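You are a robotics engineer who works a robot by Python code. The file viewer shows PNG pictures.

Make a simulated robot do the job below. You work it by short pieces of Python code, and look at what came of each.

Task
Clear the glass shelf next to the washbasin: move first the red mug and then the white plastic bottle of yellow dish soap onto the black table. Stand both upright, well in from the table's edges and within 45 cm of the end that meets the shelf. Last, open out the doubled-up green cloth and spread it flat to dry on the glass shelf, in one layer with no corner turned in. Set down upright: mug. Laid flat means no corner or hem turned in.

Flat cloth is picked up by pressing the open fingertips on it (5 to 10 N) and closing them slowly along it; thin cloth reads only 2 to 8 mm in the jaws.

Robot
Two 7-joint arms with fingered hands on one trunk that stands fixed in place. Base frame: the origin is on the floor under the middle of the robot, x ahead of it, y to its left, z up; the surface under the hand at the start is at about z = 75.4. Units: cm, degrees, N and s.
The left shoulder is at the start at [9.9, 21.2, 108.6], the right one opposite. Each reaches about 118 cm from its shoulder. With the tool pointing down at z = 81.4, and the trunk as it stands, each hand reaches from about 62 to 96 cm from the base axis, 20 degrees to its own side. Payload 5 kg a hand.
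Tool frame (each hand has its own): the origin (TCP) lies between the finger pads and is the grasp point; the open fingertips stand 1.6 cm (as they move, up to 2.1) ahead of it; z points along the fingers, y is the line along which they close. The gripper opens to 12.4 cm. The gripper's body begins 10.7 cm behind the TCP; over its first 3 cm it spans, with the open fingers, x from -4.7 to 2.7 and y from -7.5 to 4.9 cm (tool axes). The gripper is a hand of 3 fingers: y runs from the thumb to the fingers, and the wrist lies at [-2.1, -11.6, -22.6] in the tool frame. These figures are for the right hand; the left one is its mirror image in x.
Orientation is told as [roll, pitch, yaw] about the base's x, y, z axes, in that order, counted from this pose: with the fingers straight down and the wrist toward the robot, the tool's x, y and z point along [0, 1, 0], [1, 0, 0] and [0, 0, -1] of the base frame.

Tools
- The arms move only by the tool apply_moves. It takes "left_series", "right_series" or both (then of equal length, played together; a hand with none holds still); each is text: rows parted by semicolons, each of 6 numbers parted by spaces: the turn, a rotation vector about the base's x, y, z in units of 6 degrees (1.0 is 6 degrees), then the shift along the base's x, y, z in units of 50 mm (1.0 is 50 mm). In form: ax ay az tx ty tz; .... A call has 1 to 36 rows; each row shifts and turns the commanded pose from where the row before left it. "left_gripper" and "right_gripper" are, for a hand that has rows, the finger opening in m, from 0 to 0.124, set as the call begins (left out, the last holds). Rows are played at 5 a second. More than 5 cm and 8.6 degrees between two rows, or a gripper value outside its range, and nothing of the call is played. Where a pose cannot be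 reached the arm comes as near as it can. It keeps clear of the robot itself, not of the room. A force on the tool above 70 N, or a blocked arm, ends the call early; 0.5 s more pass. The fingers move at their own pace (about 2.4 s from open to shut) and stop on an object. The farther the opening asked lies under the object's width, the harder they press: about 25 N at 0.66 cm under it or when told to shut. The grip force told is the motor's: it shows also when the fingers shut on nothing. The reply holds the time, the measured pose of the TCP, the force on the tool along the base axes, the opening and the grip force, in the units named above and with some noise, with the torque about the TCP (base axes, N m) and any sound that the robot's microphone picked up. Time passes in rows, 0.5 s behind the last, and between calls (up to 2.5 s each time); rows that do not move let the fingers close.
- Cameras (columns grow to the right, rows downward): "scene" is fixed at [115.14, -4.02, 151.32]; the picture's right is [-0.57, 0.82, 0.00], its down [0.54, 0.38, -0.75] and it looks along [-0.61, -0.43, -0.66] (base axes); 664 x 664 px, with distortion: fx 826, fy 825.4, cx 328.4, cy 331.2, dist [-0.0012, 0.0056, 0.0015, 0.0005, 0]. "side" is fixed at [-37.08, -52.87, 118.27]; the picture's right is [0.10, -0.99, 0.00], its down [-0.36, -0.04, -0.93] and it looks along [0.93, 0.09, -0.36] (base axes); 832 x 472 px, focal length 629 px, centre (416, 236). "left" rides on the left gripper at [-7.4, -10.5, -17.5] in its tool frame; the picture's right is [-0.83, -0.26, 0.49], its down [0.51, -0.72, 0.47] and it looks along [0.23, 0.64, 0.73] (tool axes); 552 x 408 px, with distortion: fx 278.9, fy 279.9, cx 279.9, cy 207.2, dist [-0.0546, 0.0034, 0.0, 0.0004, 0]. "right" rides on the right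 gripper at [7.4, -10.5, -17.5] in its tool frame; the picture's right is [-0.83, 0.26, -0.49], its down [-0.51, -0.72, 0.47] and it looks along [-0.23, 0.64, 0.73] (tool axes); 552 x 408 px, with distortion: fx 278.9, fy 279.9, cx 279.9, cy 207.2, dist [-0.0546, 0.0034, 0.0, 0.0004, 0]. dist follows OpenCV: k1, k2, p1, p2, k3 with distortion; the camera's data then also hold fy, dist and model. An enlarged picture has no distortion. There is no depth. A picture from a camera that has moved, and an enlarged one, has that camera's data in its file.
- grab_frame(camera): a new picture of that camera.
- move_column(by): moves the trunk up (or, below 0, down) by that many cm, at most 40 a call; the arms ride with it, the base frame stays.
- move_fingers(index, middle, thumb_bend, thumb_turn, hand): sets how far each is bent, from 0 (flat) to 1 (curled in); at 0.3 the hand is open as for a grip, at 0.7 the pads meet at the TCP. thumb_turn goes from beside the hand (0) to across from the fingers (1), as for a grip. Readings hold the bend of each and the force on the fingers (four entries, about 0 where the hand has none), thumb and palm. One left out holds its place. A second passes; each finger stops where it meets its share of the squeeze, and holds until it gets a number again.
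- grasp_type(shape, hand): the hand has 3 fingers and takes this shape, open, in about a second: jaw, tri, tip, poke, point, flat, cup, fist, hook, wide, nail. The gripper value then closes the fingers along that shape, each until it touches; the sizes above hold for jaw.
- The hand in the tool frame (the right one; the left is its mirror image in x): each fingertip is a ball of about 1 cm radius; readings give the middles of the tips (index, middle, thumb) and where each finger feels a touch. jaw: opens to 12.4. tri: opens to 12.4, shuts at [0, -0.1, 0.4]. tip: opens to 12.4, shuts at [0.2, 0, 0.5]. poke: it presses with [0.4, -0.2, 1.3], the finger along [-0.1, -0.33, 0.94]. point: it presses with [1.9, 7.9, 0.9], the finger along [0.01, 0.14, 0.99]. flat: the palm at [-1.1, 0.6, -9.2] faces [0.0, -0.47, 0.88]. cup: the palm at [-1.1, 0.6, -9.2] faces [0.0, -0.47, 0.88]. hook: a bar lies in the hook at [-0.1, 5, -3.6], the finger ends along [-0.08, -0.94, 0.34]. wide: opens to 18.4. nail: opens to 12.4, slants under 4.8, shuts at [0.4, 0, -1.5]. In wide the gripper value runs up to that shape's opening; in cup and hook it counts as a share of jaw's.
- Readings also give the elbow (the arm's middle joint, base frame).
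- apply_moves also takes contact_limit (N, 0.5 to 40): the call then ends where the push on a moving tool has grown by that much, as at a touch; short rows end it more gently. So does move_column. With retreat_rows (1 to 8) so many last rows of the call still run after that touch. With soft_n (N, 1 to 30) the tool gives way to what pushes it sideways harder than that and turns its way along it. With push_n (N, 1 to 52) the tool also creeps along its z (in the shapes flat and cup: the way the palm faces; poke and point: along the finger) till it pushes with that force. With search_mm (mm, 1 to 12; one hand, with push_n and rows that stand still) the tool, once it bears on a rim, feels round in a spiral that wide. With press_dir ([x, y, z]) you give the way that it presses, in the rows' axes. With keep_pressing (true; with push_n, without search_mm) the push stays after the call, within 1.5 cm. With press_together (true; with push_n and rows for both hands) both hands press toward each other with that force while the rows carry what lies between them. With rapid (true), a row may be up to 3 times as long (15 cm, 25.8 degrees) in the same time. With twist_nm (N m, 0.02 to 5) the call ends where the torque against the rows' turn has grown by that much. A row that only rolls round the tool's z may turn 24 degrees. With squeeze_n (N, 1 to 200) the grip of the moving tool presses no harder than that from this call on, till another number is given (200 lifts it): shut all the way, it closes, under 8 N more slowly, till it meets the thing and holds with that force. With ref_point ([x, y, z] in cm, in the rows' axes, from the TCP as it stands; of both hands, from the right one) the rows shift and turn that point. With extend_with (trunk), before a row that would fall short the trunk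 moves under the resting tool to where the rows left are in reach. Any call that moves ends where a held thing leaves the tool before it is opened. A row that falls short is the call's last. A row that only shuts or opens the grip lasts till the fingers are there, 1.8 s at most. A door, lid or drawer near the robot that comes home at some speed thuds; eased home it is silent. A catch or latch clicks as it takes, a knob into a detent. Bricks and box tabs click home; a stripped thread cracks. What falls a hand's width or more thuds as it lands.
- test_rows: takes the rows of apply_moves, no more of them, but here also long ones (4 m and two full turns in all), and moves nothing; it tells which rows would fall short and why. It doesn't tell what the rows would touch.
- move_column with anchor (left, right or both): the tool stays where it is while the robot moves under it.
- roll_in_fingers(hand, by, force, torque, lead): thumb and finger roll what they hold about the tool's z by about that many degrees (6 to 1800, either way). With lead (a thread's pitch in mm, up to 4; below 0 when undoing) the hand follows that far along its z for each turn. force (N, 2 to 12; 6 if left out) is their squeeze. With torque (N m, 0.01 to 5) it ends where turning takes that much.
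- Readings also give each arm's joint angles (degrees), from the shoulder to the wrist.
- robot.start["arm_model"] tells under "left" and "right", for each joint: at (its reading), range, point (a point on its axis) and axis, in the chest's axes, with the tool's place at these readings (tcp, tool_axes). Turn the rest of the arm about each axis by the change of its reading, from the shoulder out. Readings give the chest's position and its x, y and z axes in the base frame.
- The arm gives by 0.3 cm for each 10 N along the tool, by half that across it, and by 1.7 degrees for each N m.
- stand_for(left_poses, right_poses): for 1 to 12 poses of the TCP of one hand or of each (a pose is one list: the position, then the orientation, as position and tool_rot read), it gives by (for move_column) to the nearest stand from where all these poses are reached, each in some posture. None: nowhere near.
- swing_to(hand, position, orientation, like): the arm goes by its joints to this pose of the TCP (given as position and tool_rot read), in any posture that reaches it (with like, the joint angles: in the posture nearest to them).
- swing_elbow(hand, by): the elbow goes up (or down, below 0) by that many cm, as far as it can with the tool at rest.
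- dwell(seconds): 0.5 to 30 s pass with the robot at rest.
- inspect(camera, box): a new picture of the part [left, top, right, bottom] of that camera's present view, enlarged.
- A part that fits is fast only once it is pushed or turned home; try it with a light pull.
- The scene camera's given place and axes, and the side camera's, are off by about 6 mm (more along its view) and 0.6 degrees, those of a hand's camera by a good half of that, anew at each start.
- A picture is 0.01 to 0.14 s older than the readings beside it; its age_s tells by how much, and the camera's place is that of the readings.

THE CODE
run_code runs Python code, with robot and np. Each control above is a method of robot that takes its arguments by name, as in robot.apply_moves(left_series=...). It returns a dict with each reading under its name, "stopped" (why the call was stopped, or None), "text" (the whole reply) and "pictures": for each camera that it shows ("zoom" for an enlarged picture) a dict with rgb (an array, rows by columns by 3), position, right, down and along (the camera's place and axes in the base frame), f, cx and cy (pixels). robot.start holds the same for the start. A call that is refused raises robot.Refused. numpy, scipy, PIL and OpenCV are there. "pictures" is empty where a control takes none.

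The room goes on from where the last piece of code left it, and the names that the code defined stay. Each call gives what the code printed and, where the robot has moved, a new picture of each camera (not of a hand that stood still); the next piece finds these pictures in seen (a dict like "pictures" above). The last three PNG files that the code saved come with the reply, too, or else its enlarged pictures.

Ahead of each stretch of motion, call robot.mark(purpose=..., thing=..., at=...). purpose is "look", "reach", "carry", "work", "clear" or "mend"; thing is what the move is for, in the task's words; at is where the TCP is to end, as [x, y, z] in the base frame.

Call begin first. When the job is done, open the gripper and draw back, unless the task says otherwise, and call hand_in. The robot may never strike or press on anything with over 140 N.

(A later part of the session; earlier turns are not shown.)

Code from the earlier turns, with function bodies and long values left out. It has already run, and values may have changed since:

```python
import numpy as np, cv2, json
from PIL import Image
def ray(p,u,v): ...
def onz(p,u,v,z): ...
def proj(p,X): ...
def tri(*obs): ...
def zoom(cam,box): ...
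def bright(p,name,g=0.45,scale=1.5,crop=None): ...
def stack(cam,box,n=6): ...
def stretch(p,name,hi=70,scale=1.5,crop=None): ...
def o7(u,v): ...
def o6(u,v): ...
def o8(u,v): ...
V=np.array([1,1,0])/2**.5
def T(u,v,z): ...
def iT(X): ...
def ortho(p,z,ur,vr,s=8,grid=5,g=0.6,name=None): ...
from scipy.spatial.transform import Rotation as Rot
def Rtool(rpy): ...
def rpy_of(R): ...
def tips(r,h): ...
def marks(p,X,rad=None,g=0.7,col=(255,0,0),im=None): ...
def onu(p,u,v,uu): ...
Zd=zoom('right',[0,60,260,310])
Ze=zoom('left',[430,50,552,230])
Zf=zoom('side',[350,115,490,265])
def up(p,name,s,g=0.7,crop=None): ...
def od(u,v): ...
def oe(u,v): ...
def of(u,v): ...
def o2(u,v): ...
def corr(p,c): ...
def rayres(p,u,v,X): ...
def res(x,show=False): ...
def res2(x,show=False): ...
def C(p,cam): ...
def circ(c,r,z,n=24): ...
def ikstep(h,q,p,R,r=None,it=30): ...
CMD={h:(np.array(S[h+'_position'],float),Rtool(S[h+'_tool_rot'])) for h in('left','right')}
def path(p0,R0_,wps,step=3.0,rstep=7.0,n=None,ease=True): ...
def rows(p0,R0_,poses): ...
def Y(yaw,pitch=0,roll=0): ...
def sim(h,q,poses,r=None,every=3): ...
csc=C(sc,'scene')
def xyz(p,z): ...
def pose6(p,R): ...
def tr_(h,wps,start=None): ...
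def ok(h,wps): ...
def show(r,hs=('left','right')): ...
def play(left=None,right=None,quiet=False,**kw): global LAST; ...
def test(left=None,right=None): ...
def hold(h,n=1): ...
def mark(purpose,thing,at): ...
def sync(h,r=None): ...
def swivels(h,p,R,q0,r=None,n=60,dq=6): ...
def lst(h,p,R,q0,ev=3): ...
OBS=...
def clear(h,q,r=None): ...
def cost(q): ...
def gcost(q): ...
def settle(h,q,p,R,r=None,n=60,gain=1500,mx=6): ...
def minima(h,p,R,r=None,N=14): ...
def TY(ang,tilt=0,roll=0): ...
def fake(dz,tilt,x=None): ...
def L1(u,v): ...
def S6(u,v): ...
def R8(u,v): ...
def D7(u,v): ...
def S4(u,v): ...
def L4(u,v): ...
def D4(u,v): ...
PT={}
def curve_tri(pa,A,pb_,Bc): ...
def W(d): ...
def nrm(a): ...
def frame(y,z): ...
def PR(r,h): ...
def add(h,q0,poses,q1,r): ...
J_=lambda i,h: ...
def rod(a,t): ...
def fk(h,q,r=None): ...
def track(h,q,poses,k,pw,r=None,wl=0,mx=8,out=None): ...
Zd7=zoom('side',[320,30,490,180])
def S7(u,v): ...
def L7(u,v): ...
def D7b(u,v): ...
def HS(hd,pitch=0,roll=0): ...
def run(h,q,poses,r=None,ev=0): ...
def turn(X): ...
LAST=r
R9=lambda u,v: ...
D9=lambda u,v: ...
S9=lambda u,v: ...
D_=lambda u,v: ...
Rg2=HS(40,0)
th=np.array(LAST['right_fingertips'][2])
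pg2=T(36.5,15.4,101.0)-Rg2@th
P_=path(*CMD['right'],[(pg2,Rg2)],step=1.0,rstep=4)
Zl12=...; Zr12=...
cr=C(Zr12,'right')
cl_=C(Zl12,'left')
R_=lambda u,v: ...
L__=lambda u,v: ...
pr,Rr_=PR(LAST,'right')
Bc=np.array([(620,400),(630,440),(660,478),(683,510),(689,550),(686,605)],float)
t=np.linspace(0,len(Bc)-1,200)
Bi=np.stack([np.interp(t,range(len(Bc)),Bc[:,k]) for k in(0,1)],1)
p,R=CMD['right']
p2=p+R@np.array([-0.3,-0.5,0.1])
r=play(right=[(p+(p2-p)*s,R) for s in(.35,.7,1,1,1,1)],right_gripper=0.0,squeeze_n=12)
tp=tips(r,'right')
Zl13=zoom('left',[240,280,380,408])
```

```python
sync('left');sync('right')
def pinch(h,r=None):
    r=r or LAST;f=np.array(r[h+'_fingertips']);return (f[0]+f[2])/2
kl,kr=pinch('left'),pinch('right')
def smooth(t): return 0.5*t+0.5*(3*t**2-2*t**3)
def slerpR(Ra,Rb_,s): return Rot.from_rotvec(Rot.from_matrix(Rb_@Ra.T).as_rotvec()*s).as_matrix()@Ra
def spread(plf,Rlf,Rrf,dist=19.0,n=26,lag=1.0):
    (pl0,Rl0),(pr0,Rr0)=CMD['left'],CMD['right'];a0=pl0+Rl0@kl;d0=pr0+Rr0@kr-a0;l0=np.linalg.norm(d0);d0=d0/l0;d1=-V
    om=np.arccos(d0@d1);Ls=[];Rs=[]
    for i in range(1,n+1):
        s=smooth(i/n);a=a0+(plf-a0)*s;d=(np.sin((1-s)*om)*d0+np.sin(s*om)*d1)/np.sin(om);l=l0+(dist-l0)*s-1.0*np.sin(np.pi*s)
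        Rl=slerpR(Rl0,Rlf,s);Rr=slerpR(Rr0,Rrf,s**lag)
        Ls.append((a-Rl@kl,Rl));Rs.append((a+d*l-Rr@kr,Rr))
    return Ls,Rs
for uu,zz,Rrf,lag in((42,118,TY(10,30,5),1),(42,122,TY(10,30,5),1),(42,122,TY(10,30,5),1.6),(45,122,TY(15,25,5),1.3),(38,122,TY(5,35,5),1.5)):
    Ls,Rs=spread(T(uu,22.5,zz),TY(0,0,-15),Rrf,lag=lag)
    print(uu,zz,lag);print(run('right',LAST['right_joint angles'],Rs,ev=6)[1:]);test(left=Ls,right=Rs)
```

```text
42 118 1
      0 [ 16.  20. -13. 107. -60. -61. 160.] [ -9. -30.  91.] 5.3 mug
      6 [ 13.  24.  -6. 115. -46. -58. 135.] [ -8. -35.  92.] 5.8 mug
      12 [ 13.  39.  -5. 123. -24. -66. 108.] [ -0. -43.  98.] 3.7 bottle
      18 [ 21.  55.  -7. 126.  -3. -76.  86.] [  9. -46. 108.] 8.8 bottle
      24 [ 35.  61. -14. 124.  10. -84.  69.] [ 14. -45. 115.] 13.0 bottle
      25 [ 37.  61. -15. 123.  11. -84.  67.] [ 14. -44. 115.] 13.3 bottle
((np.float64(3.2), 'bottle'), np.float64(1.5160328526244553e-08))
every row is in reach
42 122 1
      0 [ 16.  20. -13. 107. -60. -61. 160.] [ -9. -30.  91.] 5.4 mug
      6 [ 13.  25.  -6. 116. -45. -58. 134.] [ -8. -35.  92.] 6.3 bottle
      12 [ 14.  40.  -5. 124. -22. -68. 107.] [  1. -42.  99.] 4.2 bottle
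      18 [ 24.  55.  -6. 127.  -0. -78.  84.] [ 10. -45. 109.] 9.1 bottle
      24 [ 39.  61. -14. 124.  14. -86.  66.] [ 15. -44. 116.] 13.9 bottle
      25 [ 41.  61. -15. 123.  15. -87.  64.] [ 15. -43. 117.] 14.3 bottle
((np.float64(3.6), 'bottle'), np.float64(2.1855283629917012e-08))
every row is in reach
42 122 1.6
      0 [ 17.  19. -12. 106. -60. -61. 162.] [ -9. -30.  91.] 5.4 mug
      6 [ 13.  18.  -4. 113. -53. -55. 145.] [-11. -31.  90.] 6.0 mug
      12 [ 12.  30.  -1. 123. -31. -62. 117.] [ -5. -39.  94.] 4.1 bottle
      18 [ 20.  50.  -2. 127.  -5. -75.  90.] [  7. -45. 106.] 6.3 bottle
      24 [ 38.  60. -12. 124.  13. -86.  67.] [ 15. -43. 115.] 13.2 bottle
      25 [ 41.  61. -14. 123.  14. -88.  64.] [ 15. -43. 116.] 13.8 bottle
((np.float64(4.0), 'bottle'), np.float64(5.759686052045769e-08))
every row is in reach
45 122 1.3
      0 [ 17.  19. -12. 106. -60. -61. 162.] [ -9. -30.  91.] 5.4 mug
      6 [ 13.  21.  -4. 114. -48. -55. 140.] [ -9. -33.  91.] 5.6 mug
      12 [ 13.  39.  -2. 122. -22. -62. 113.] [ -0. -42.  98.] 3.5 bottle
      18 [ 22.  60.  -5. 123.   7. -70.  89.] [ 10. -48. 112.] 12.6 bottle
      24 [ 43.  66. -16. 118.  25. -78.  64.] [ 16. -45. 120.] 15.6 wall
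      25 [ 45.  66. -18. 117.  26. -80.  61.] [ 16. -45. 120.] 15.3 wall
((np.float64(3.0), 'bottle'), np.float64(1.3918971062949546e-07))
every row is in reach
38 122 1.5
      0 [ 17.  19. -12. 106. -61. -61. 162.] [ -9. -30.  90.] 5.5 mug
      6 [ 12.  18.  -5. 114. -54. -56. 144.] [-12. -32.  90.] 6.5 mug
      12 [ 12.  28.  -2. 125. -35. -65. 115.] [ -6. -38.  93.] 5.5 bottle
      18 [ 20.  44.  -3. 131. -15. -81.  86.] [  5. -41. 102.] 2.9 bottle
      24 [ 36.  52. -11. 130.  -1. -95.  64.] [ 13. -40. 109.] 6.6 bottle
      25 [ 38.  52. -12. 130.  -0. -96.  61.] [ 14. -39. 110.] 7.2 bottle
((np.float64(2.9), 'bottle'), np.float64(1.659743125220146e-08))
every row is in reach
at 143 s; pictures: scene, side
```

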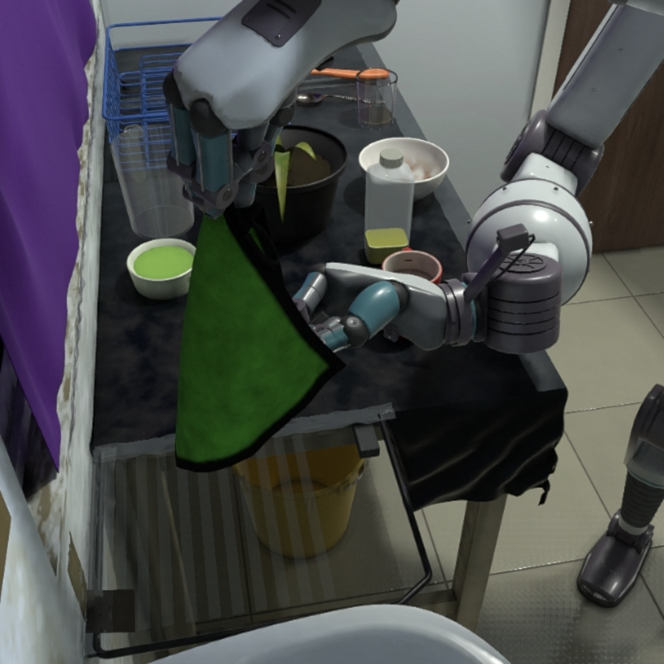

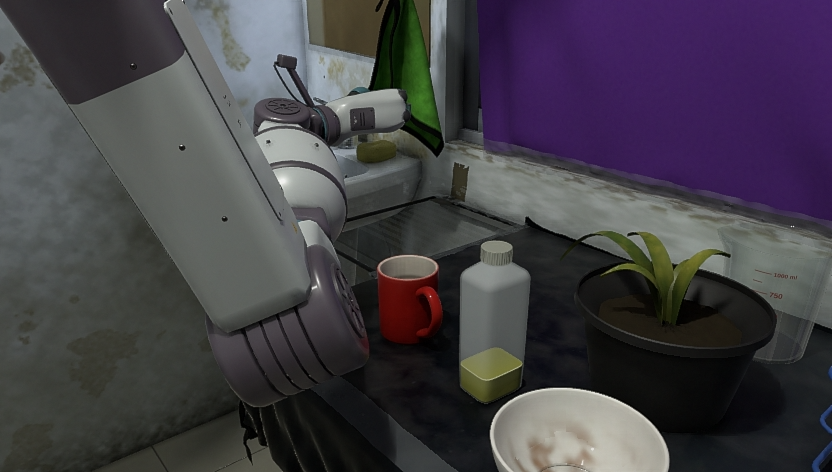

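```python
def worst(h,qs,poses,ev=3,n=4):
    w=[]
    for q,p in list(zip(qs,poses))[::ev]:
        w.append(min(clear(h,x)[0] for x in swivels(h,*p,q,n=n,dq=7)))
    return np.array(w)
def lifted(Ls,Rs,dz,dv=0):
    n=len(Ls);o=[np.sin(np.pi*min(1,((i+1)/n))**0.75) for i in range(n)]
    f=lambda X:[(p+np.array([0,0,dz*b])+V*dv*b,R) for (p,R),b in zip(X,o)]
    return f(Ls),f(Rs)
for uu,zz,lag,dz,dv in((42,122,1.3,0,0),(42,122,1.3,7,0),(42,122,1.0,8,0),(41,122,1.3,8,-4),(42,124,1.2,10,0)):
    Ls,Rs=lifted(*spread(T(uu,22.5,zz),TY(0,0,-15),TY(10,30,5),lag=lag,n=28),dz,dv)
    qs=[];track('right',LAST['right_joint angles'],Rs,25,9,out=qs)
    print(uu,zz,lag,dz,dv,min(clear('right',q) for q in qs),worst('right',qs,Rs),iT(fk('right',qs[-1])[2][3]));test(left=Ls,right=Rs)
```

```text
42 122 1.3 0 0 (np.float64(3.9), 'bottle') [ 1.1  2.9  3.1  2.6  3.5  4.1  1.9 -0.4  0.9  3.2] [ 15.32 -42.88 116.08]
every row is in reach
42 122 1.3 7 0 (np.float64(2.5), 'bottle') [ 0.8  1.5  1.7  2.5  2.8  1.6 -0.5 -0.8  1.4  3.3] [ 15.34 -42.93 116.18]
every row is in reach
42 122 1.0 8 0 (np.float64(2.0), 'bottle') [ 0.6  0.9  1.5  2.3  1.8  0.3 -1.2 -0.   2.1  3.5] [ 15.39 -43.05 116.4 ]
every row is in reach
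41 122 1.3 8 -4 (np.float64(5.0), 'bottle') [1.1 2.7 3.6 4.7 5.2 3.7 1.2 1.6 3.4 4.5] [ 15.56 -43.73 117.47]
every row is in reach
42 124 1.2 10 0 (np.float64(0.9), 'bottle') [ 0.6  0.7  0.8  1.4  0.9 -0.4 -1.8 -0.2  2.5  4.2] [ 15.96 -42.35 116.9 ]
every row is in reach
at 151 s; pictures: scene, side
```

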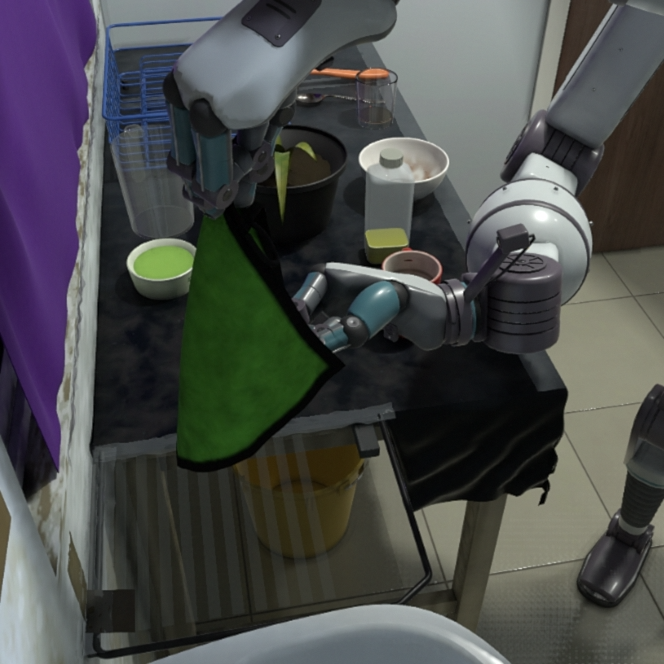

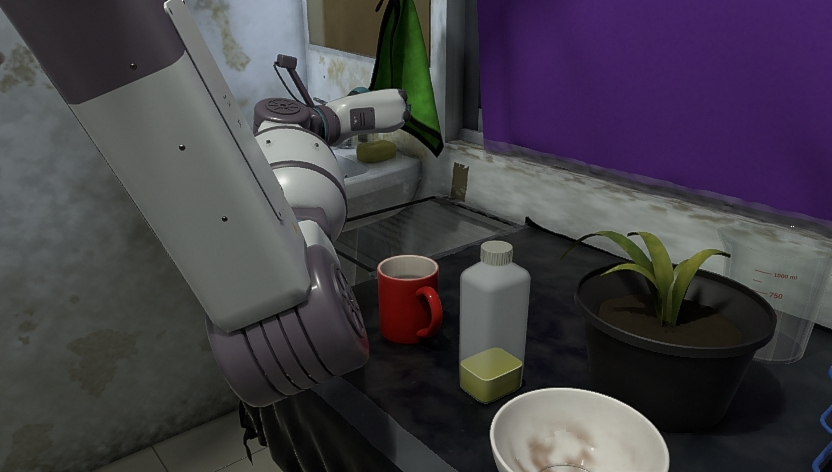

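```python
Ls,Rs=lifted(*spread(T(41,22.0,121),TY(0,0,-15),TY(10,30,5),lag=1.3,n=28),3,-5)
qs=[];track('right',LAST['right_joint angles'],Rs,25,9,out=qs)
cm=min(clear('right',q) for q in qs);print(cm,worst('right',qs,Rs))
if cm[0]>4.5 and test(left=Ls,right=Rs):
    mark('work','green cloth',Rs[-1][0])
    r=play(left=Ls,right=Rs)
    print(iT(tips(r,'left')),iT(tips(r,'right')))
```

```text
(np.float64(4.0), 'bottle') [1.4 3.1 2.4 3.2 4.3 5.2 4.3 3.4 4.1 4.7]
at 151 s; pictures: none, as the robot has not moved
```

```python
if test(left=Ls,right=Rs):
    mark('work','green cloth',Rs[-1][0])
    r=play(left=Ls,right=Rs)
    print(iT(tips(r,'left')),iT(tips(r,'right')))
```

```text
every row is in reach
t 160.7 stopped: None
  left uvz [ 41.15  22.19 121.19] rot [-14.9, -0.3, -44.9] F [-0.2, -0.1, -0.4] w 0.82 gf 11.4 ff [0.0, 0.1, 0.1, 0.0, 0.0, 0.0] 
     q [104.0, -6.3, -81.7, 47.6, 93.0, -57.8, 12.1] elb [-14.61  33.04 137.1 ]
  right uvz [ 40.84   2.6  121.52] rot [5.7, -29.8, -37.7] F [-0.3, -0.1, 0.3] w 0.03 gf 11.8 ff [0.0, 0.0, 0.0, 0.0, 0.1, 0.1] 
     q [42.4, 67.5, -20.2, 125.3, 16.5, -85.8, 71.2] elb [ 15.52 -46.04 120.23]
  # left joints allow a turn about the tool's z of: [30.0, -70.0]
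  # right joints allow a turn about the tool's z of: [40.0, -250.0]
  # stops so far: 1
[[ 42.22  21.81 120.86]
 [ 40.88  25.21 127.69]
 [ 40.1   22.04 120.87]] [[ 41.77   3.01 121.49]
 [ 37.39   0.1  127.36]
 [ 40.22   2.53 120.57]]
at 161 s; pictures: scene, right, left, side
```

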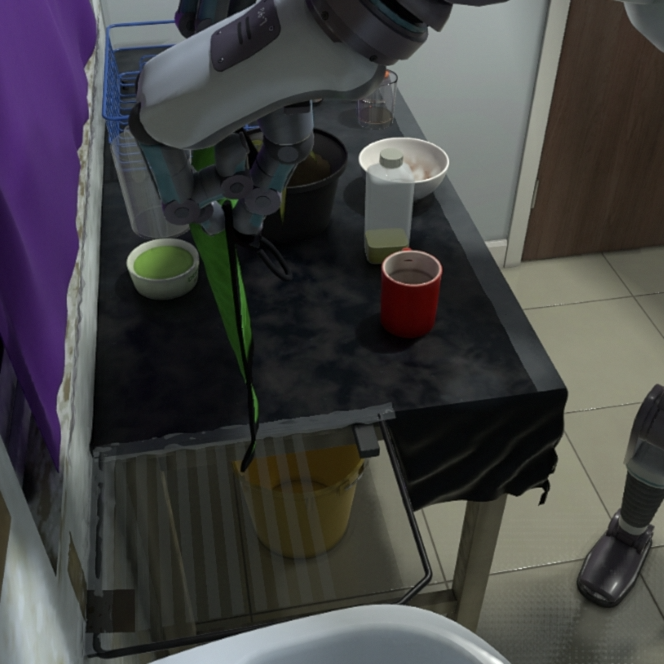

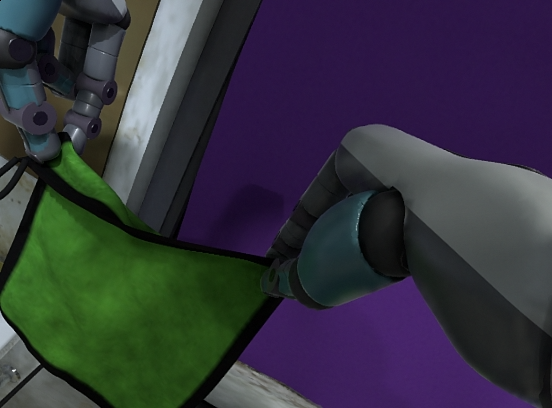

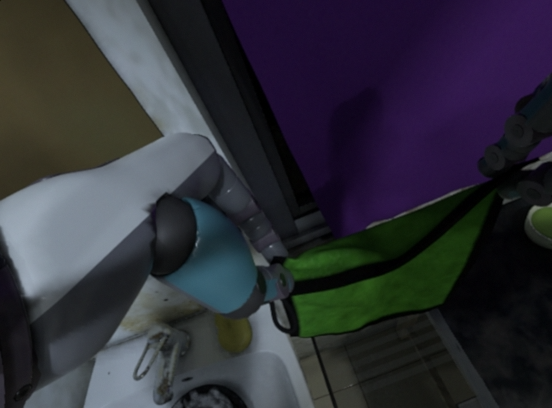

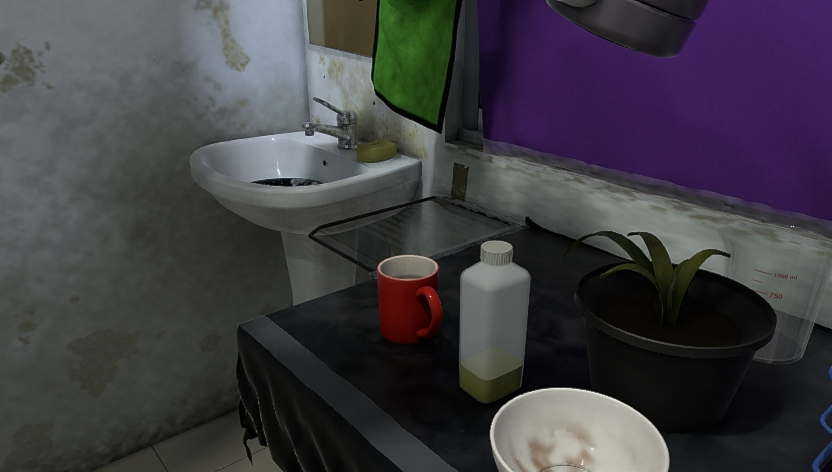

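```python
Zr14=zoom('right',[0,110,320,408]);Zr14=zoom('right',[0,110,320,408]);up(Zr14,'a.png',2,0.35)
Zl14=zoom('left',[240,150,552,370]);up(Zl14,'b.png',2,0.35)
Zs14=zoom('scene',[150,170,330,490]);Zd14=zoom('side',[340,0,500,150])
a=(np.clip(Zs14['rgb']/255.,0,1)**.4*255).astype(np.uint8);b=(np.clip(Zd14['rgb']/255.,0,1)**.4*255).astype(np.uint8)
im=np.zeros((664,664+832,3),np.uint8);im[:,:664]=a;im[:472,664:]=b;Image.fromarray(im).save('c.png')
```

```text
at 168 s; pictures: a.png, b.png, c.png
```

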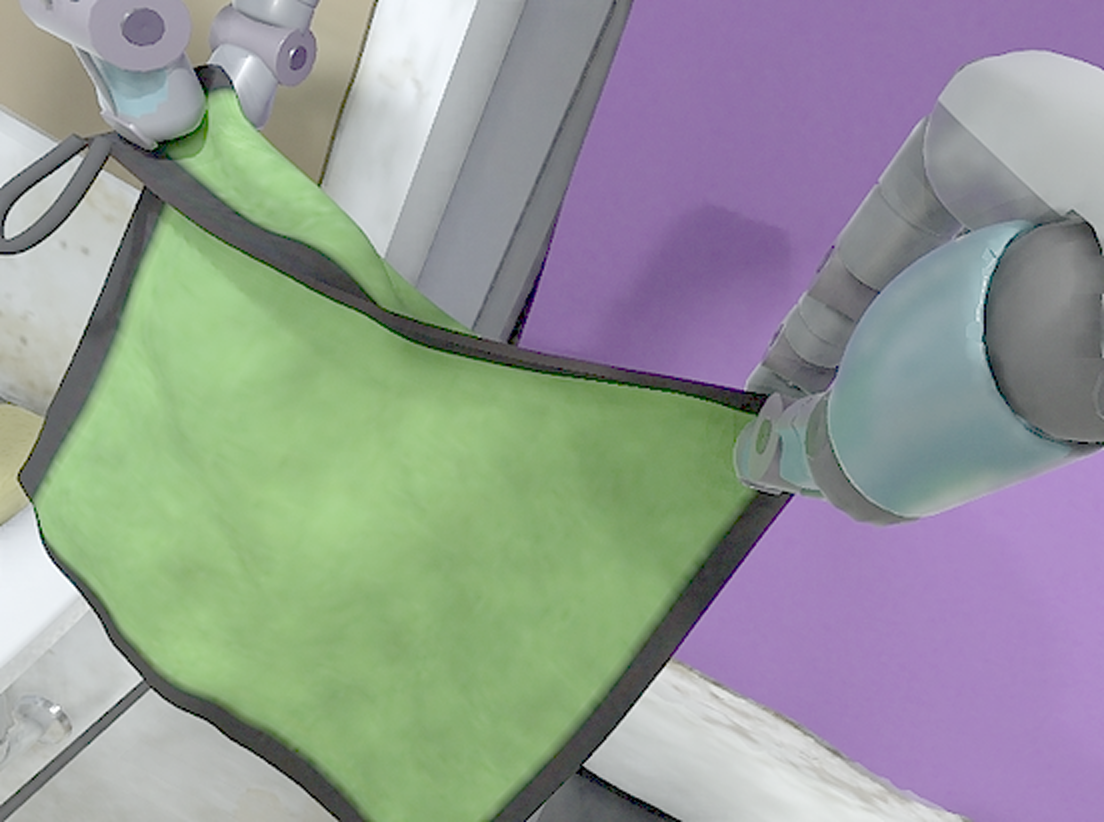

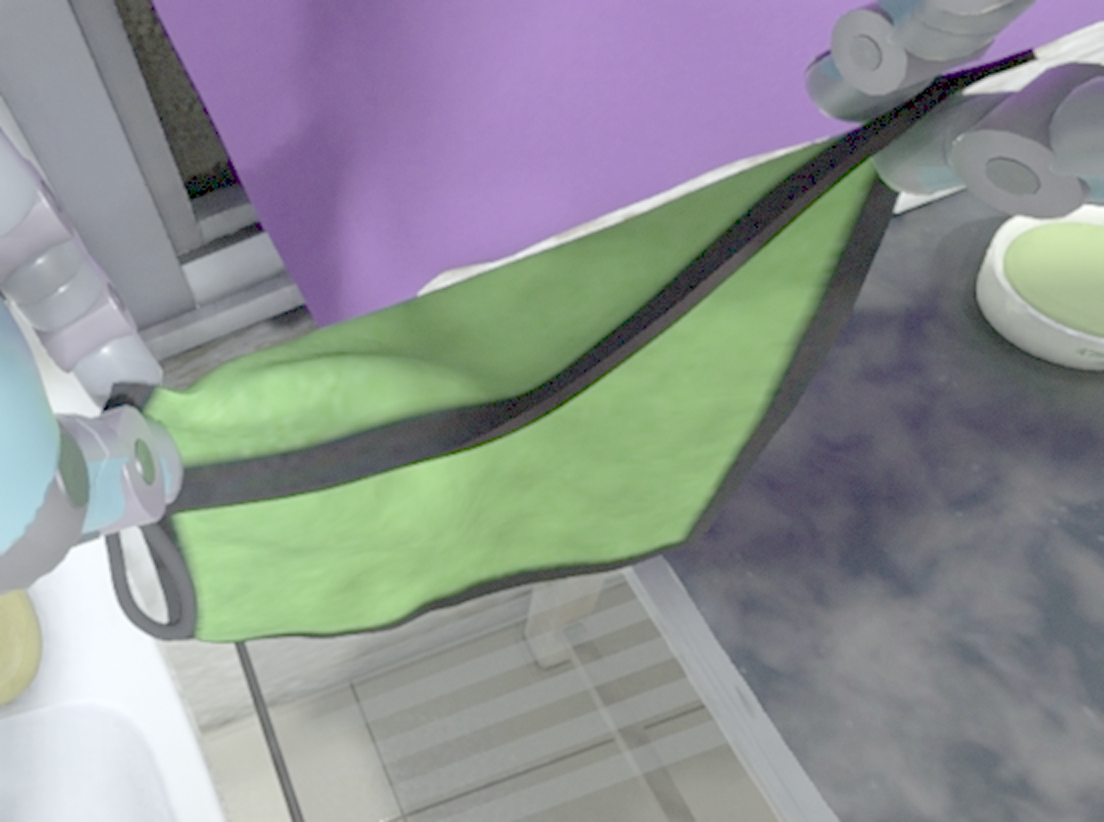

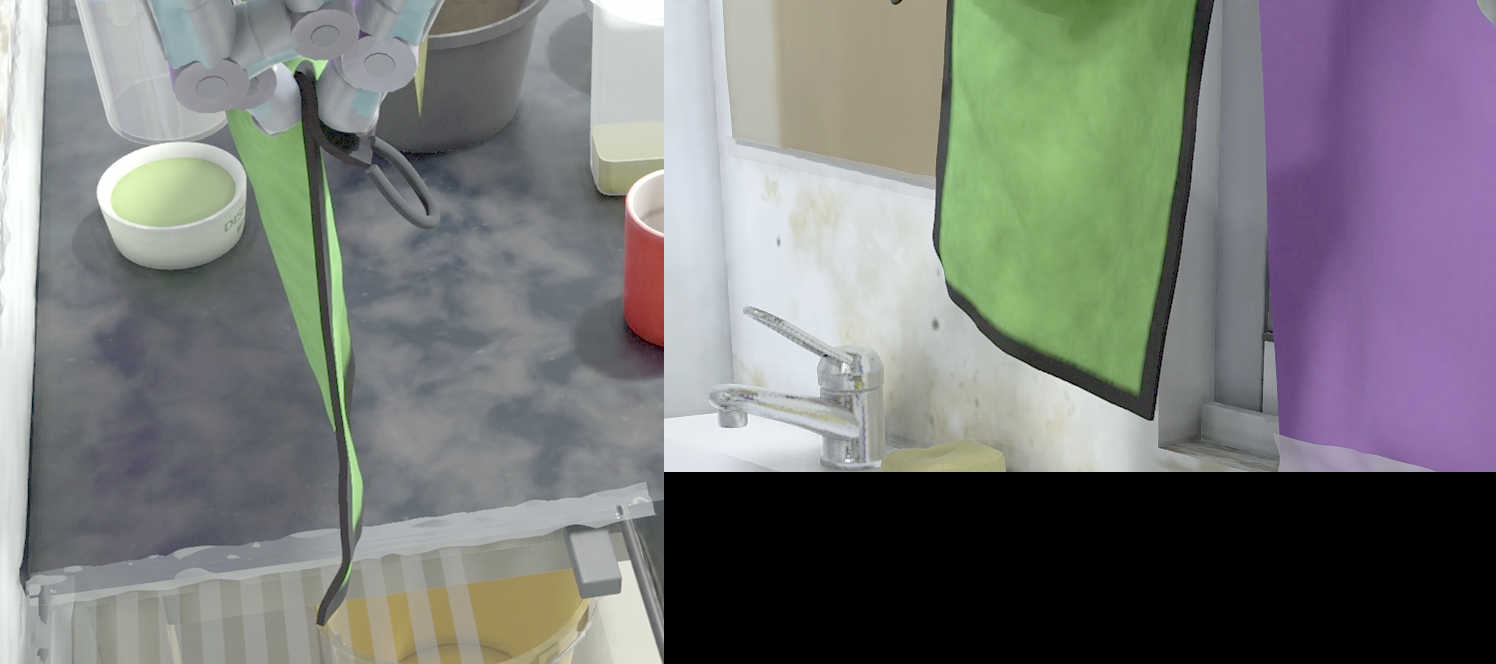

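```python
cr=C(Zr14,'right');cl_=C(Zl14,'left');cs_=C(Zs14,'scene');cd_=C(Zd14,'side')
R_=lambda u,v:(cr,u/2,v/2);L__=lambda u,v:(cl_,u/2,v/2);S_=lambda u,v:(cs_,u,v);D_=lambda u,v:(cd_,u-664,v)
for n,o in dict(A=[R_(80,137),S_(368,166)],D=[L__(688,543),D_(1152,420)],top=[R_(205,68),L__(112,385),S_(303,72)],gtop=[R_(222,90),L__(155,388)]).items():
    X,e=tri(*o);PT[n]=X;print(n,iT(X),e)
print('AC edge');curve_tri(S_,[(318,200),(330,330),(342,470),(346,560),(335,595),(321,622)],R_,[(148,185),(120,250),(85,330),(45,420),(20,480),(38,520)])
print('CD edge');curve_tri(D_,[(948,293),(975,322),(1000,348),(1050,370),(1100,395),(1152,420)],L__,[(195,641),(300,638),(380,630),(440,605),(540,580),(688,543)])
print('BD edge');curve_tri(D_,[(1214,0),(1200,100),(1185,220),(1170,320),(1152,420)],L__,[(897,195),(870,280),(820,370),(765,450),(720,510),(688,543)])
print('AB edge');curve_tri(R_,[(130,170),(250,252),(380,322),(500,350),(620,372),(750,395)],L__,[(165,513),(320,490),(480,443),(560,400),(680,315),(800,210),(900,130),(1035,55)])
prr,Rrr=PR(LAST,'right');o,d=ray(*L__(1035,55));s=((prr-o)@Rrr[:,1]-0.15)/(d@Rrr[:,1]);Bx=o+d*s;print('B',iT(Bx),Rrr.T@(Bx-prr))
Zs15=zoom('scene',[70,380,450,664])
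Image.fromarray(np.vstack([ortho(C(Zs15,'scene'),75.6,(20,62),(-5,29),16,grid=2),ortho(C(Zd,'right'),75.6,(20,62),(-5,29),16,grid=2)])).save('a.png')
```

```text
A [ 39.43  23.37 119.21] [0.1, 0.1]
D [39.74  3.82 95.61] [0.13, 0.13]
top [ 41.22  22.08 122.06] [0.16, 0.11, 0.11]
gtop [ 41.03  21.29 121.67] [0.04, 0.04]
AC edge
(318, 200) [ 41.08  22.76 117.62] [0.11, 0.11] [148. 185.]
(330, 330) [ 41.21  23.72 112.89] [0.01, 0.01] [102. 291.]
(342, 470) [ 41.32  24.78 107.15] [0.01, 0.01] [ 52. 403.]
(346, 560) [ 41.51  25.55 103.18] [0.0, 0.0] [ 25. 469.]
(335, 595) [ 42.07  26.18 102.04] [0.01, 0.01] [ 23. 474.]
(321, 622) [ 42.7   26.79 101.36] [0.01, 0.01] [ 25. 469.]
CD edge
(948, 293) [41.78 24.83 99.72] [0.0, 0.0] [200. 641.]
(975, 322) [40.75 20.72 98.59] [0.0, 0.0] [304. 638.]
(1000, 348) [40.27 17.68 97.53] [0.01, 0.01] [379. 630.]
(1050, 370) [40.29 13.02 96.92] [0.0, 0.0] [482. 595.]
(1100, 395) [39.94  8.2  96.29] [0.01, 0.01] [591. 567.]
(1152, 420) [39.74  3.82 95.61] [0.13, 0.13] [688. 543.]
BD edge
(1214, 0) [ 41.3    1.23 116.67] [0.05, 0.05] [897. 195.]
(1200, 100) [ 40.61   1.31 112.04] [0.01, 0.01] [856. 305.]
(1185, 220) [ 40.21   1.82 106.21] [0.01, 0.01] [795. 407.]
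(1170, 320) [ 39.94   2.51 101.11] [0.01, 0.01] [745. 477.]
(1152, 420) [39.74  3.6  95.7 ] [0.01, 0.01] [694. 537.]
AB edge
(130, 170) [ 39.13  21.68 119.18] [0.01, 0.01] [187. 510.]
(250, 252) [ 38.15  17.21 119.55] [0.01, 0.01] [379. 473.]
(380, 322) [ 38.13  13.45 119.63] [0.01, 0.01] [537. 413.]
(500, 350) [ 38.58  10.46 120.35] [0.01, 0.01] [656. 332.]
(620, 372) [ 39.36   7.46 121.08] [0.01, 0.01] [770. 236.]
(750, 395) [ 40.17   4.   121.98] [0.0, 0.0] [907. 126.]
B [ 40.73   0.55 121.86] [-1.95 -0.15 -0.68]
at 171 s; pictures: a.png
```

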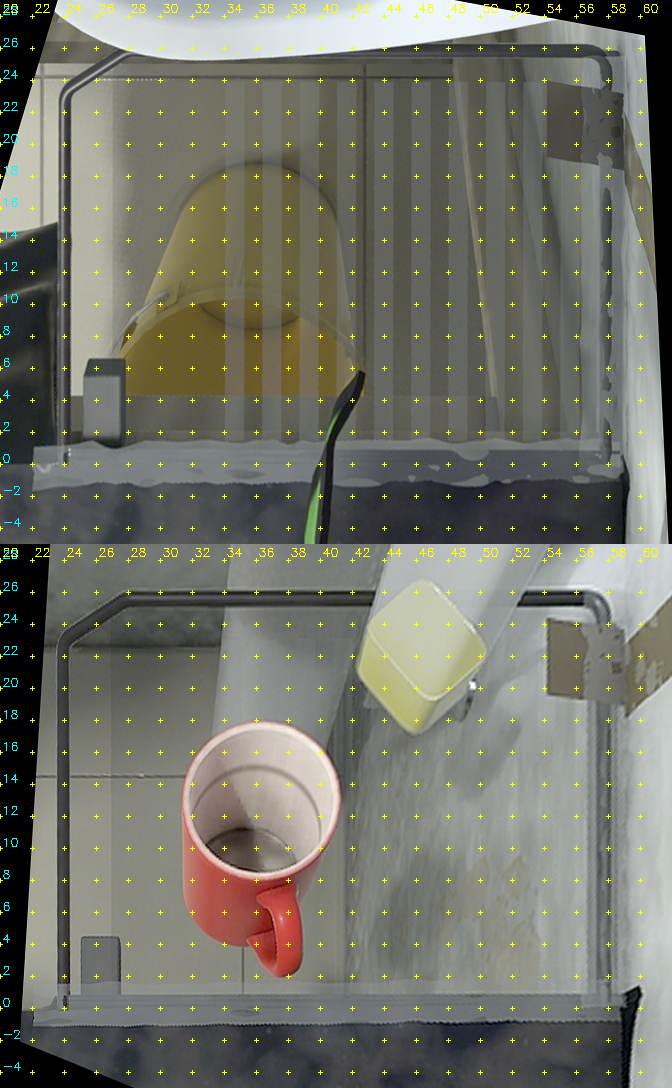

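```python
print('curtain',iT(tri((C(Zf,'side'),925/1.5,165/1.5),(C(Zd,'right'),842/2,275/2))[0]),tri((C(Zf,'side'),925/1.5,165/1.5),(C(Zd,'right'),842/2,275/2))[1])
print('curtain2',iT(tri((C(Zf,'side'),925/1.5,165/1.5),L7(562,102))[0]),tri((C(Zf,'side'),925/1.5,165/1.5),L7(562,102))[1])
print('curtain3',iT(tri((C(Zd,'right'),842/2,275/2),L7(562,102))[0]),tri((C(Zd,'right'),842/2,275/2),L7(562,102))[1])
sync('left');sync('right');kl,kr=pinch('left'),pinch('right')
def chest(dz):
    s=dz/26;return fake(dz,36.1+(12.75-36.1)*s,8.3+(0.66-8.3)*s)
def LP(u,v,z,R): return (T(u,v,z)-R@kl,R)
def RP(u,v,z,R): return (T(u,v,z)-R@kr,R)
for dz in(18,14,10):
  rr=chest(dz);dn=np.array([0,0,dz-26.])
  for up_ in(15,25,35):
    Q=swivels('right',*CMD['right'],LAST['right_joint angles'],dq=5)
    ez=np.array([fk('right',q)[2][3][2] for q in Q]);i=int(np.argmin(np.abs(ez-120.2-up_)));q=Q[i];ql=np.array(LAST['left_joint angles'])
    for s in np.linspace(0,1,9)[1:]:
        q=track('right',q,[(CMD['right'][0]+dn*s,CMD['right'][1])],25,9,chest(26+(dz-26)*s));ql=track('left',ql,[(CMD['left'][0]+dn*s,CMD['left'][1])],25,9,chest(26+(dz-26)*s))
    Rr1=TY(8,30,5)
    s1=path(CMD['right'][0]+dn,CMD['right'][1],[RP(55,3.6,103,Rr1)],step=1.5);s2=path(*s1[-1],[RP(30.3,3.6,77.8,Rr1)],step=1.5)
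    l1=path(CMD['left'][0]+dn,CMD['left'][1],[LP(55,23.3,98.7,TY(0,35,-12))],step=1.5);l2=path(*l1[-1],[LP(34.5,23.3,76.9,TY(0,0,-15))],step=1.5)
    e0=iT(fk('right',q,rr)[2][3]);qa,ca,ea=run('right',q,s1,rr);qb,cb,eb=run('right',qa,s2,rr);la,cla,ela=run('left',ql,l1,rr);lb,clb,elb=run('left',la,l2,rr)
    print(dz,up_,'R',np.round(e0),np.round(iT(fk('right',qa,rr)[2][3])),np.round(iT(fk('right',qb,rr)[2][3])),np.round(qb),'%.1f %s'%cb,'err %.1f'%max(ea,eb),'| L',np.round(la),'%.1f %s'%clb,'err %.1f'%max(ela,elb))
```

```text
curtain [60.01 13.8  87.8 ] [0.08, 0.08]
curtain2 [59.32 12.95 88.16] [0.22, 0.22]
curtain3 [59.11 12.83 88.92] [0.01, 0.01]
18 15 R [ 18. -49. 127.] [ 20. -44. 124.] [ 20. -40. 113.] [ 70.  67. -95. 121. -14. -88. 122.] 2.6 bottle err 0.0 | L [ 95. -12. -86.  40.  59. -12.  30.] -0.4 basin err 0.0
18 25 R [ 18. -49. 130.] [ 20. -44. 127.] [ 21. -39. 114.] [  77.   66. -104.  121.  -12.  -88.  125.] 3.4 bottle err 0.0 | L [ 95. -12. -86.  40.  59. -12.  30.] -0.4 basin err 0.0
18 35 R [ 18. -49. 130.] [ 20. -44. 127.] [ 21. -39. 114.] [  77.   66. -104.  121.  -12.  -88.  125.] 3.4 bottle err 0.0 | L [ 95. -12. -86.  40.  59. -12.  30.] -0.4 basin err 0.0
14 15 R [ 18. -49. 123.] [ 20. -45. 121.] [ 20. -41. 111.] [ 76.  70. -95. 126. -12. -89. 120.] 1.4 bottle err 0.0 | L [101.  -9. -84.  47.  51. -16.  39.] -0.4 basin err 0.0
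14 25 R [ 18. -49. 125.] [ 20. -44. 124.] [ 21. -40. 113.] [  84.   69. -104.  126.  -10.  -90.  123.] 2.6 bottle err 0.0 | L [101.  -9. -84.  47.  51. -16.  39.] -0.4 basin err 0.0
14 35 R [ 18. -49. 125.] [ 20. -44. 124.] [ 21. -40. 113.] [  84.   69. -104.  126.  -10.  -90.  123.] 2.6 bottle err 0.0 | L [101.  -9. -84.  47.  51. -16.  39.] -0.4 basin err 0.0
10 15 R [ 18. -49. 118.] [ 20. -45. 117.] [ 21. -42. 109.] [ 82.  73. -94. 131.  -9. -91. 118.] 0.1 bottle err 0.0 | L [107.  -7. -83.  52.  48. -20.  43.] -0.4 basin err 0.0
10 25 R [ 18. -49. 120.] [ 21. -45. 120.] [ 22. -41. 111.] [  91.   72. -105.  131.   -8.  -91.  121.] 1.4 bottle err 0.0 | L [107.  -7. -83.  52.  48. -20.  43.] -0.4 basin err 0.0
10 35 R [ 18. -49. 120.] [ 21. -45. 120.] [ 22. -41. 111.] [  91.   72. -105.  131.   -8.  -91.  121.] 1.4 bottle err 0.0 | L [107.  -7. -83.  52.  48. -20.  43.] -0.4 basin err 0.0
at 171 s; pictures: none, as the robot has not moved
```

```python
# basin rim from two views
print('basin corner',iT(tri((C(Zf,'side'),607/1.5*0+ (0),0),(C(Zd,'right'),0,0))[0]) if False else '')
cD=C(Zd,'right');cE=C(Ze,'left');c7b=C(Zd7,'side')
X,e=tri((cD,695/2,118/2),(cE,545/2,195/2),(c7b,607/1.3,535/1.3));print('basin back corner',iT(X),e)
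zb=X[2]
print([np.round(iT(onz(csc,u,v,zb)),1) for u,v in((200,650),(300,620),(380,604),(440,613),(490,645))])
for dz in(22,19):
  rr=chest(dz)
  for Rh,Re,nm in((TY(8,30,5),TY(8,30,5),'8,30,5'),(TY(0,20,0),TY(0,20,0),'0,20,0'),(TY(20,20,0),TY(20,20,0),'20,20,0'),(TY(0,35,0),TY(-15,25,0),'0,35>-15,25'),(TY(15,25,-15),TY(15,20,-15),'15,25,-15'),(TY(15,25,20),TY(15,20,20),'15,25,20')):
    p0=RP(55,3.6,103,Rh);s2=path(*p0,[RP(30.3,3.6,77.8,Re)],step=2.2)
    for q00 in([30,55,-20,112,5,-75,70],[-20,110,25,112,5,-65,115]):
        Q=swivels('right',*p0,q00,r=rr,dq=9);o=[]
        for q0 in Q[::3]:
            q3,c3,e3=run('right',q0,s2,rr);el=iT(fk('right',q0,rr)[2][3]);o.append('%d/%d:%.0f%s'%(el[1],el[2],c3[0],c3[1][0]+('!' if e3>.5 else '')))
        print(dz,nm,np.round(Q[len(Q)//2][1]),' '.join(o))
```

```text
basin corner 
basin back corner [58.7  32.42 81.99] [0.03, 0.07, 0.07]
[array([47.6, 30.5, 82. ]), array([38.4, 29.3, 82. ]), array([30.9, 29. , 82. ]), array([25.7, 30.9, 82. ]), array([22.3, 34.7, 82. ])]
22 8,30,5 56.0 16/110:5s 10/102:5s 2/95:5s -8/91:4t -19/90:1m -29/94:-4b -37/101:-2b -42/110:-3b -43/117:-2b -44/122:1b -43/125:3b -43/129:4b -41/133:5s -39/138:5s
22 8,30,5 122.0 -41/133:8w! -39/138:8w! -34/144:8w! -26/151:8w!
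22 0,20,0 53.0 16/112:6t 10/103:6t 2/97:6t -7/93:4t -18/94:-0m -27/98:-5b -34/105:-2b -38/112:-1b -39/119:2b -40/124:6b -39/128:6s -38/133:6s -36/138:6s
22 0,20,0 124.0 -38/133:6w! -36/138:6w! -32/145:6w! -25/151:6w!
22 20,20,0 24.0 1/154:5w 9/149:5w 14/141:5w 17/132:5w 17/122:5w! 14/112:5w 8/103:5w 0/97:5w -10/93:3m -21/94:0b -31/98:-6b -39/106:-3b -43/114:-2b -44/120:1b -44/124:3b -44/128:5b -43/131:5w -42/135:5w
22 20,20,0 119.0 -43/132:5w -42/137:5w -39/142:5w -33/149:5w -26/154:5w
22 0,35>-15,25 53.0 13/103:5t 6/96:5t -2/91:5t -13/90:3t -23/92:1b -32/97:-6b -37/105:-3b -40/113:-3b -40/119:2b -40/123:5s -39/128:5s -38/132:5s -35/138:5s
22 0,35>-15,25 124.0 -38/132:9w! -35/138:9w! -29/145:9w! -21/151:9w!
22 15,25,-15 54.0 16/110:6s 10/102:6s 1/95:6t -9/92:4t -19/93:-0m -29/97:-6b -36/105:-1b -39/112:-1b -41/119:2b -41/123:5b -40/128:6s -39/132:6s -37/137:6s
22 15,25,-15 122.0 -39/134:6s -36/139:6s -31/146:6s -24/152:6s
22 15,25,20 27.0 0/153:3m 8/146:3m 14/138:3m 16/128:3m 16/117:3m! 12/108:3m 5/99:3m -4/93:3m -15/91:2m -27/92:-2b -36/98:-3b -43/106:-4b -47/115:-4b -47/120:-1b -47/124:1b -47/127:2b -46/129:3m -46/132:3m -44/136:3m
22 15,25,20 113.0 -46/132:4m! -44/136:4m! -41/141:4m! -36/147:4m!
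19 8,30,5 58.0 17/109:4t 12/100:4t 3/93:4t -6/89:1t -18/88:-2m -29/92:-6b -37/99:-4b -42/108:-4b -44/115:-3b -44/120:0b -44/123:2b -43/126:4b -42/130:4b -40/135:5b
19 8,30,5 116.0 -43/129:5s -41/133:5s -38/139:5s -32/147:5s -22/153:5s
19 0,20,0 54.0 17/110:4t 12/101:4t 3/95:4t -6/91:1t -17/91:-3m -26/96:-7b -34/103:-4b -38/110:-2b -39/117:2b -40/122:5b -40/126:6s -39/130:6s -37/135:6s
19 0,20,0 119.0 -39/129:6s -38/134:6s -35/140:6s -29/147:6s -21/153:6s
19 20,20,0 24.0 2/154:5w 9/148:5w 15/140:5w 18/131:5w 18/120:5w! 15/111:4t 10/102:4t 1/95:3t -9/91:0t -20/91:-3m -30/96:-8b -38/103:-4b -43/112:-2b -44/118:0b -44/122:2b -44/125:4b -44/128:5b -43/132:5w -42/136:5w
19 20,20,0 118.0 -44/129:5w -43/133:5w -41/138:5w -37/144:5w -30/150:5w -24/154:5w
19 0,35>-15,25 58.0 12/99:4t 4/92:4t -5/88:2t -16/87:-1t -26/91:-4b -34/98:-7b -39/106:-5b -40/113:-4b -41/118:2b -40/123:5s -40/127:5s -38/131:5s -35/137:5s
19 0,35>-15,25 122.0 -39/129:5s -37/134:5s -33/140:5s -26/147:5s
19 15,25,-15 55.0 17/108:4t 11/100:4t 2/93:4t -7/90:1t -18/90:-3m -28/95:-8b -35/102:-3b -39/110:-2b -41/117:1b -41/121:4b -41/125:6s -40/129:6s -39/134:6s
19 15,25,-15 120.0 -40/128:6s -39/133:6s -36/139:6s -31/146:6s -23/152:6s
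19 15,25,20 33.0 0/152:3m 9/145:3m 15/137:3m 17/126:3m 17/116:3b! 13/106:2m 6/97:2m -3/91:2t -14/89:-1m -26/90:-3b -36/96:-6b -43/104:-4b -47/113:-4b -48/119:-1b -48/122:1b -47/124:2b -47/127:3b -47/129:3m -46/132:3m
19 15,25,20 108.0 -47/128:3m -46/130:3m -45/134:3m -41/140:3m -36/146:3m
at 171 s; pictures: none, as the robot has not moved
```

```python
def clear2(h,q,r=None):
    P,R,pts,ax=fk(h,q,r);sh,el,wr=pts[1],pts[3],pts[5]
    sp=[(sh+(el-sh)*s,7) for s in np.linspace(.2,.9,6)]+[(el,9)]+[(el+(wr-el)*s,rr) for s,rr in((.2,6.5),(.4,7.5),(.55,8),(.7,7),(.85,6),(1,6.5))]
    sx=1 if h=='right' else -1
    sp+=[(P+R@np.array(v),rr) for v,rr in(([-2.1*sx,-7,-16.5],4),([-1*sx,-1,-12],4),([7.4*sx,-10.5,-17.5],2.5))]
    best=(99,'')
    for c,rr in sp:
        c=iT(c)
        for n,(u,v,ro,zt) in OBS.items():
            best=min(best,(round(np.hypot(max(np.hypot(c[0]-u,c[1]-v)-ro,0),max(c[2]-zt,0))-rr,1),n))
        for n,(u0,u1,v0,v1,zt) in dict(table=(-1,60,-130,0,75.6),basin=(20,60,29,80,82.5)).items():
            best=min(best,(round(np.linalg.norm([max(u0-c[0],0,c[0]-u1),max(v0-c[1],0,c[1]-v1),max(c[2]-zt,0)])-rr,1),n))
    return best
clear=clear2
RLh=TY(0,35,-5);RRh=TY(3,22,0)
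nA=16
lA=path(*CMD['left'],[LP(53,23.2,107.5,RLh)],n=nA);rA=path(*CMD['right'],[RP(53,3.8,111.7,RRh)],n=nA)
qa,c,e=run('right',LAST['right_joint angles'],rA,ev=5);la,c2_,e2_=run('left',LAST['left_joint angles'],lA,ev=8);test(left=lA,right=rA)
Q=swivels('right',*rA[-1],qa,dq=5);print([(int(fk('right',q)[2][3][2]),int(q[0]),int(q[1]),int(q[2])) for q in Q[::2]])
ez=np.array([fk('right',q)[2][3][2] for q in Q]);i0=int(np.argmin(np.abs(np.array(Q)-qa).sum(1)))
for tgt in(132,138,144):
    i=min(range(len(Q)),key=lambda i:abs(ez[i]-tgt)+0.02*abs(i-i0));q=Q[i];dz=20;dn=np.array([0,0,-6.]);rr=chest(dz)
    for s in np.linspace(0,1,5)[1:]: q=track('right',q,[(rA[-1][0]+dn*s,RRh)],25,9,chest(26-6*s))
    for te in(20,30,40):
        s2=path(rA[-1][0]+dn,RRh,[RP(55,3.7,102.5,RRh)],step=1.5);s2+=path(*s2[-1],[RP(30.3,3.6,77.8,TY(3,te,0))],step=1.5)
        qb,cb,eb=run('right',q,s2,rr);print(tgt,np.round(Q[i]),te,np.round(qb),np.round(iT(fk('right',qb,rr)[2][3])),cb,round(eb,1))
```

```text
0 [ 43.  67. -21. 124.  16. -86.  71.] [ 16. -46. 120.] 19.5 bottle
      5 [ 45.  65. -24. 118.  16. -85.  69.] [ 16. -44. 119.] 17.8 bottle
      10 [ 48.  61. -27. 109.  15. -83.  66.] [ 17. -41. 118.] 15.8 bottle
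      15 [ 51.  58. -29. 102.  14. -82.  64.] [ 17. -39. 117.] 14.7 bottle
      15 [ 51.  58. -29. 102.  14. -82.  64.] [ 17. -39. 117.] 14.7 bottle
      0 [104.  -6. -82.  48.  92. -56.  12.] [-15.  33. 137.] 45.5 basin
      8 [ 97.  -6. -88.  50.  76. -31.  20.] [-15.  33. 131.] 37.7 basin
      15 [ 89. -11. -87.  42.  50. -13.  34.] [-14.  29. 125.] 30.5 basin
every row is in reach
[(116, 76, -22, 65), (113, 71, -20, 59), (110, 67, -17, 53), (107, 63, -14, 47), (104, 59, -10, 42), (102, 55, -6, 36), (100, 52, -1, 31), (99, 49, 2, 27), (98, 47, 7, 22), (98, 45, 13, 17), (98, 44, 18, 13), (99, 42, 23, 8), (101, 42, 29, 4), (103, 42, 34, 0), (105, 42, 40, -5), (108, 43, 45, -10), (110, 45, 50, -16), (113, 47, 54, -22), (116, 51, 58, -29), (119, 55, 61, -36), (121, 59, 64, -43), (124, 65, 66, -50), (126, 70, 67, -58), (127, 76, 69, -65), (129, 82, 69, -73), (131, 88, 70, -80), (132, 94, 70, -88), (134, 100, 70, -95), (136, 106, 70, -103), (137, 112, 69, -110), (139, 118, 68, -118), (141, 124, 67, -125), (143, 129, 65, -133), (145, 134, 62, -140)]
132 [ 92.  70. -84. 102.  26. -74.  85.] 20 [ 70.  64. -92. 118.   2. -88. 116.] [ 20. -39. 115.] (np.float64(7.4), 'bottle') 0.0
132 [ 92.  70. -84. 102.  26. -74.  85.] 30 [ 66.  62. -93. 117. -11. -94. 119.] [ 19. -38. 112.] (np.float64(5.0), 'bottle') 0.0
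132 [ 92.  70. -84. 102.  26. -74.  85.] 40 [  62.   59.  -92.  115.  -22. -100.  120.] [ 18. -37. 109.] (np.float64(2.7), 'bottle') 0.0
138 [ 113.   69. -111.  102.   30.  -70.   92.] 20 [  79.   64. -103.  118.    4.  -88.  120.] [ 21. -37. 117.] (np.float64(9.1), 'bottle') 0.0
138 [ 113.   69. -111.  102.   30.  -70.   92.] 30 [  75.   61. -104.  117.   -8.  -95.  123.] [ 21. -36. 115.] (np.float64(6.9), 'bottle') 0.0
138 [ 113.   69. -111.  102.   30.  -70.   92.] 40 [  70.   59. -103.  115.  -19. -102.  124.] [ 20. -35. 112.] (np.float64(4.0), 'mug') 0.0
144 [ 130.   65. -133.  102.   33.  -66.  100.] 20 [  81.   64. -106.  118.    4.  -87.  121.] [ 21. -37. 118.] (np.float64(9.4), 'bottle') 0.0
144 [ 130.   65. -133.  102.   33.  -66.  100.] 30 [  77.   61. -106.  117.   -7.  -95.  124.] [ 21. -36. 115.] (np.float64(7.3), 'bottle') 0.0
144 [ 130.   65. -133.  102.   33.  -66.  100.] 40 [  72.   58. -105.  115.  -18. -102.  125.] [ 20. -35. 112.] (np.float64(4.2), 'mug') 0.0
at 175 s; pictures: scene, side
```

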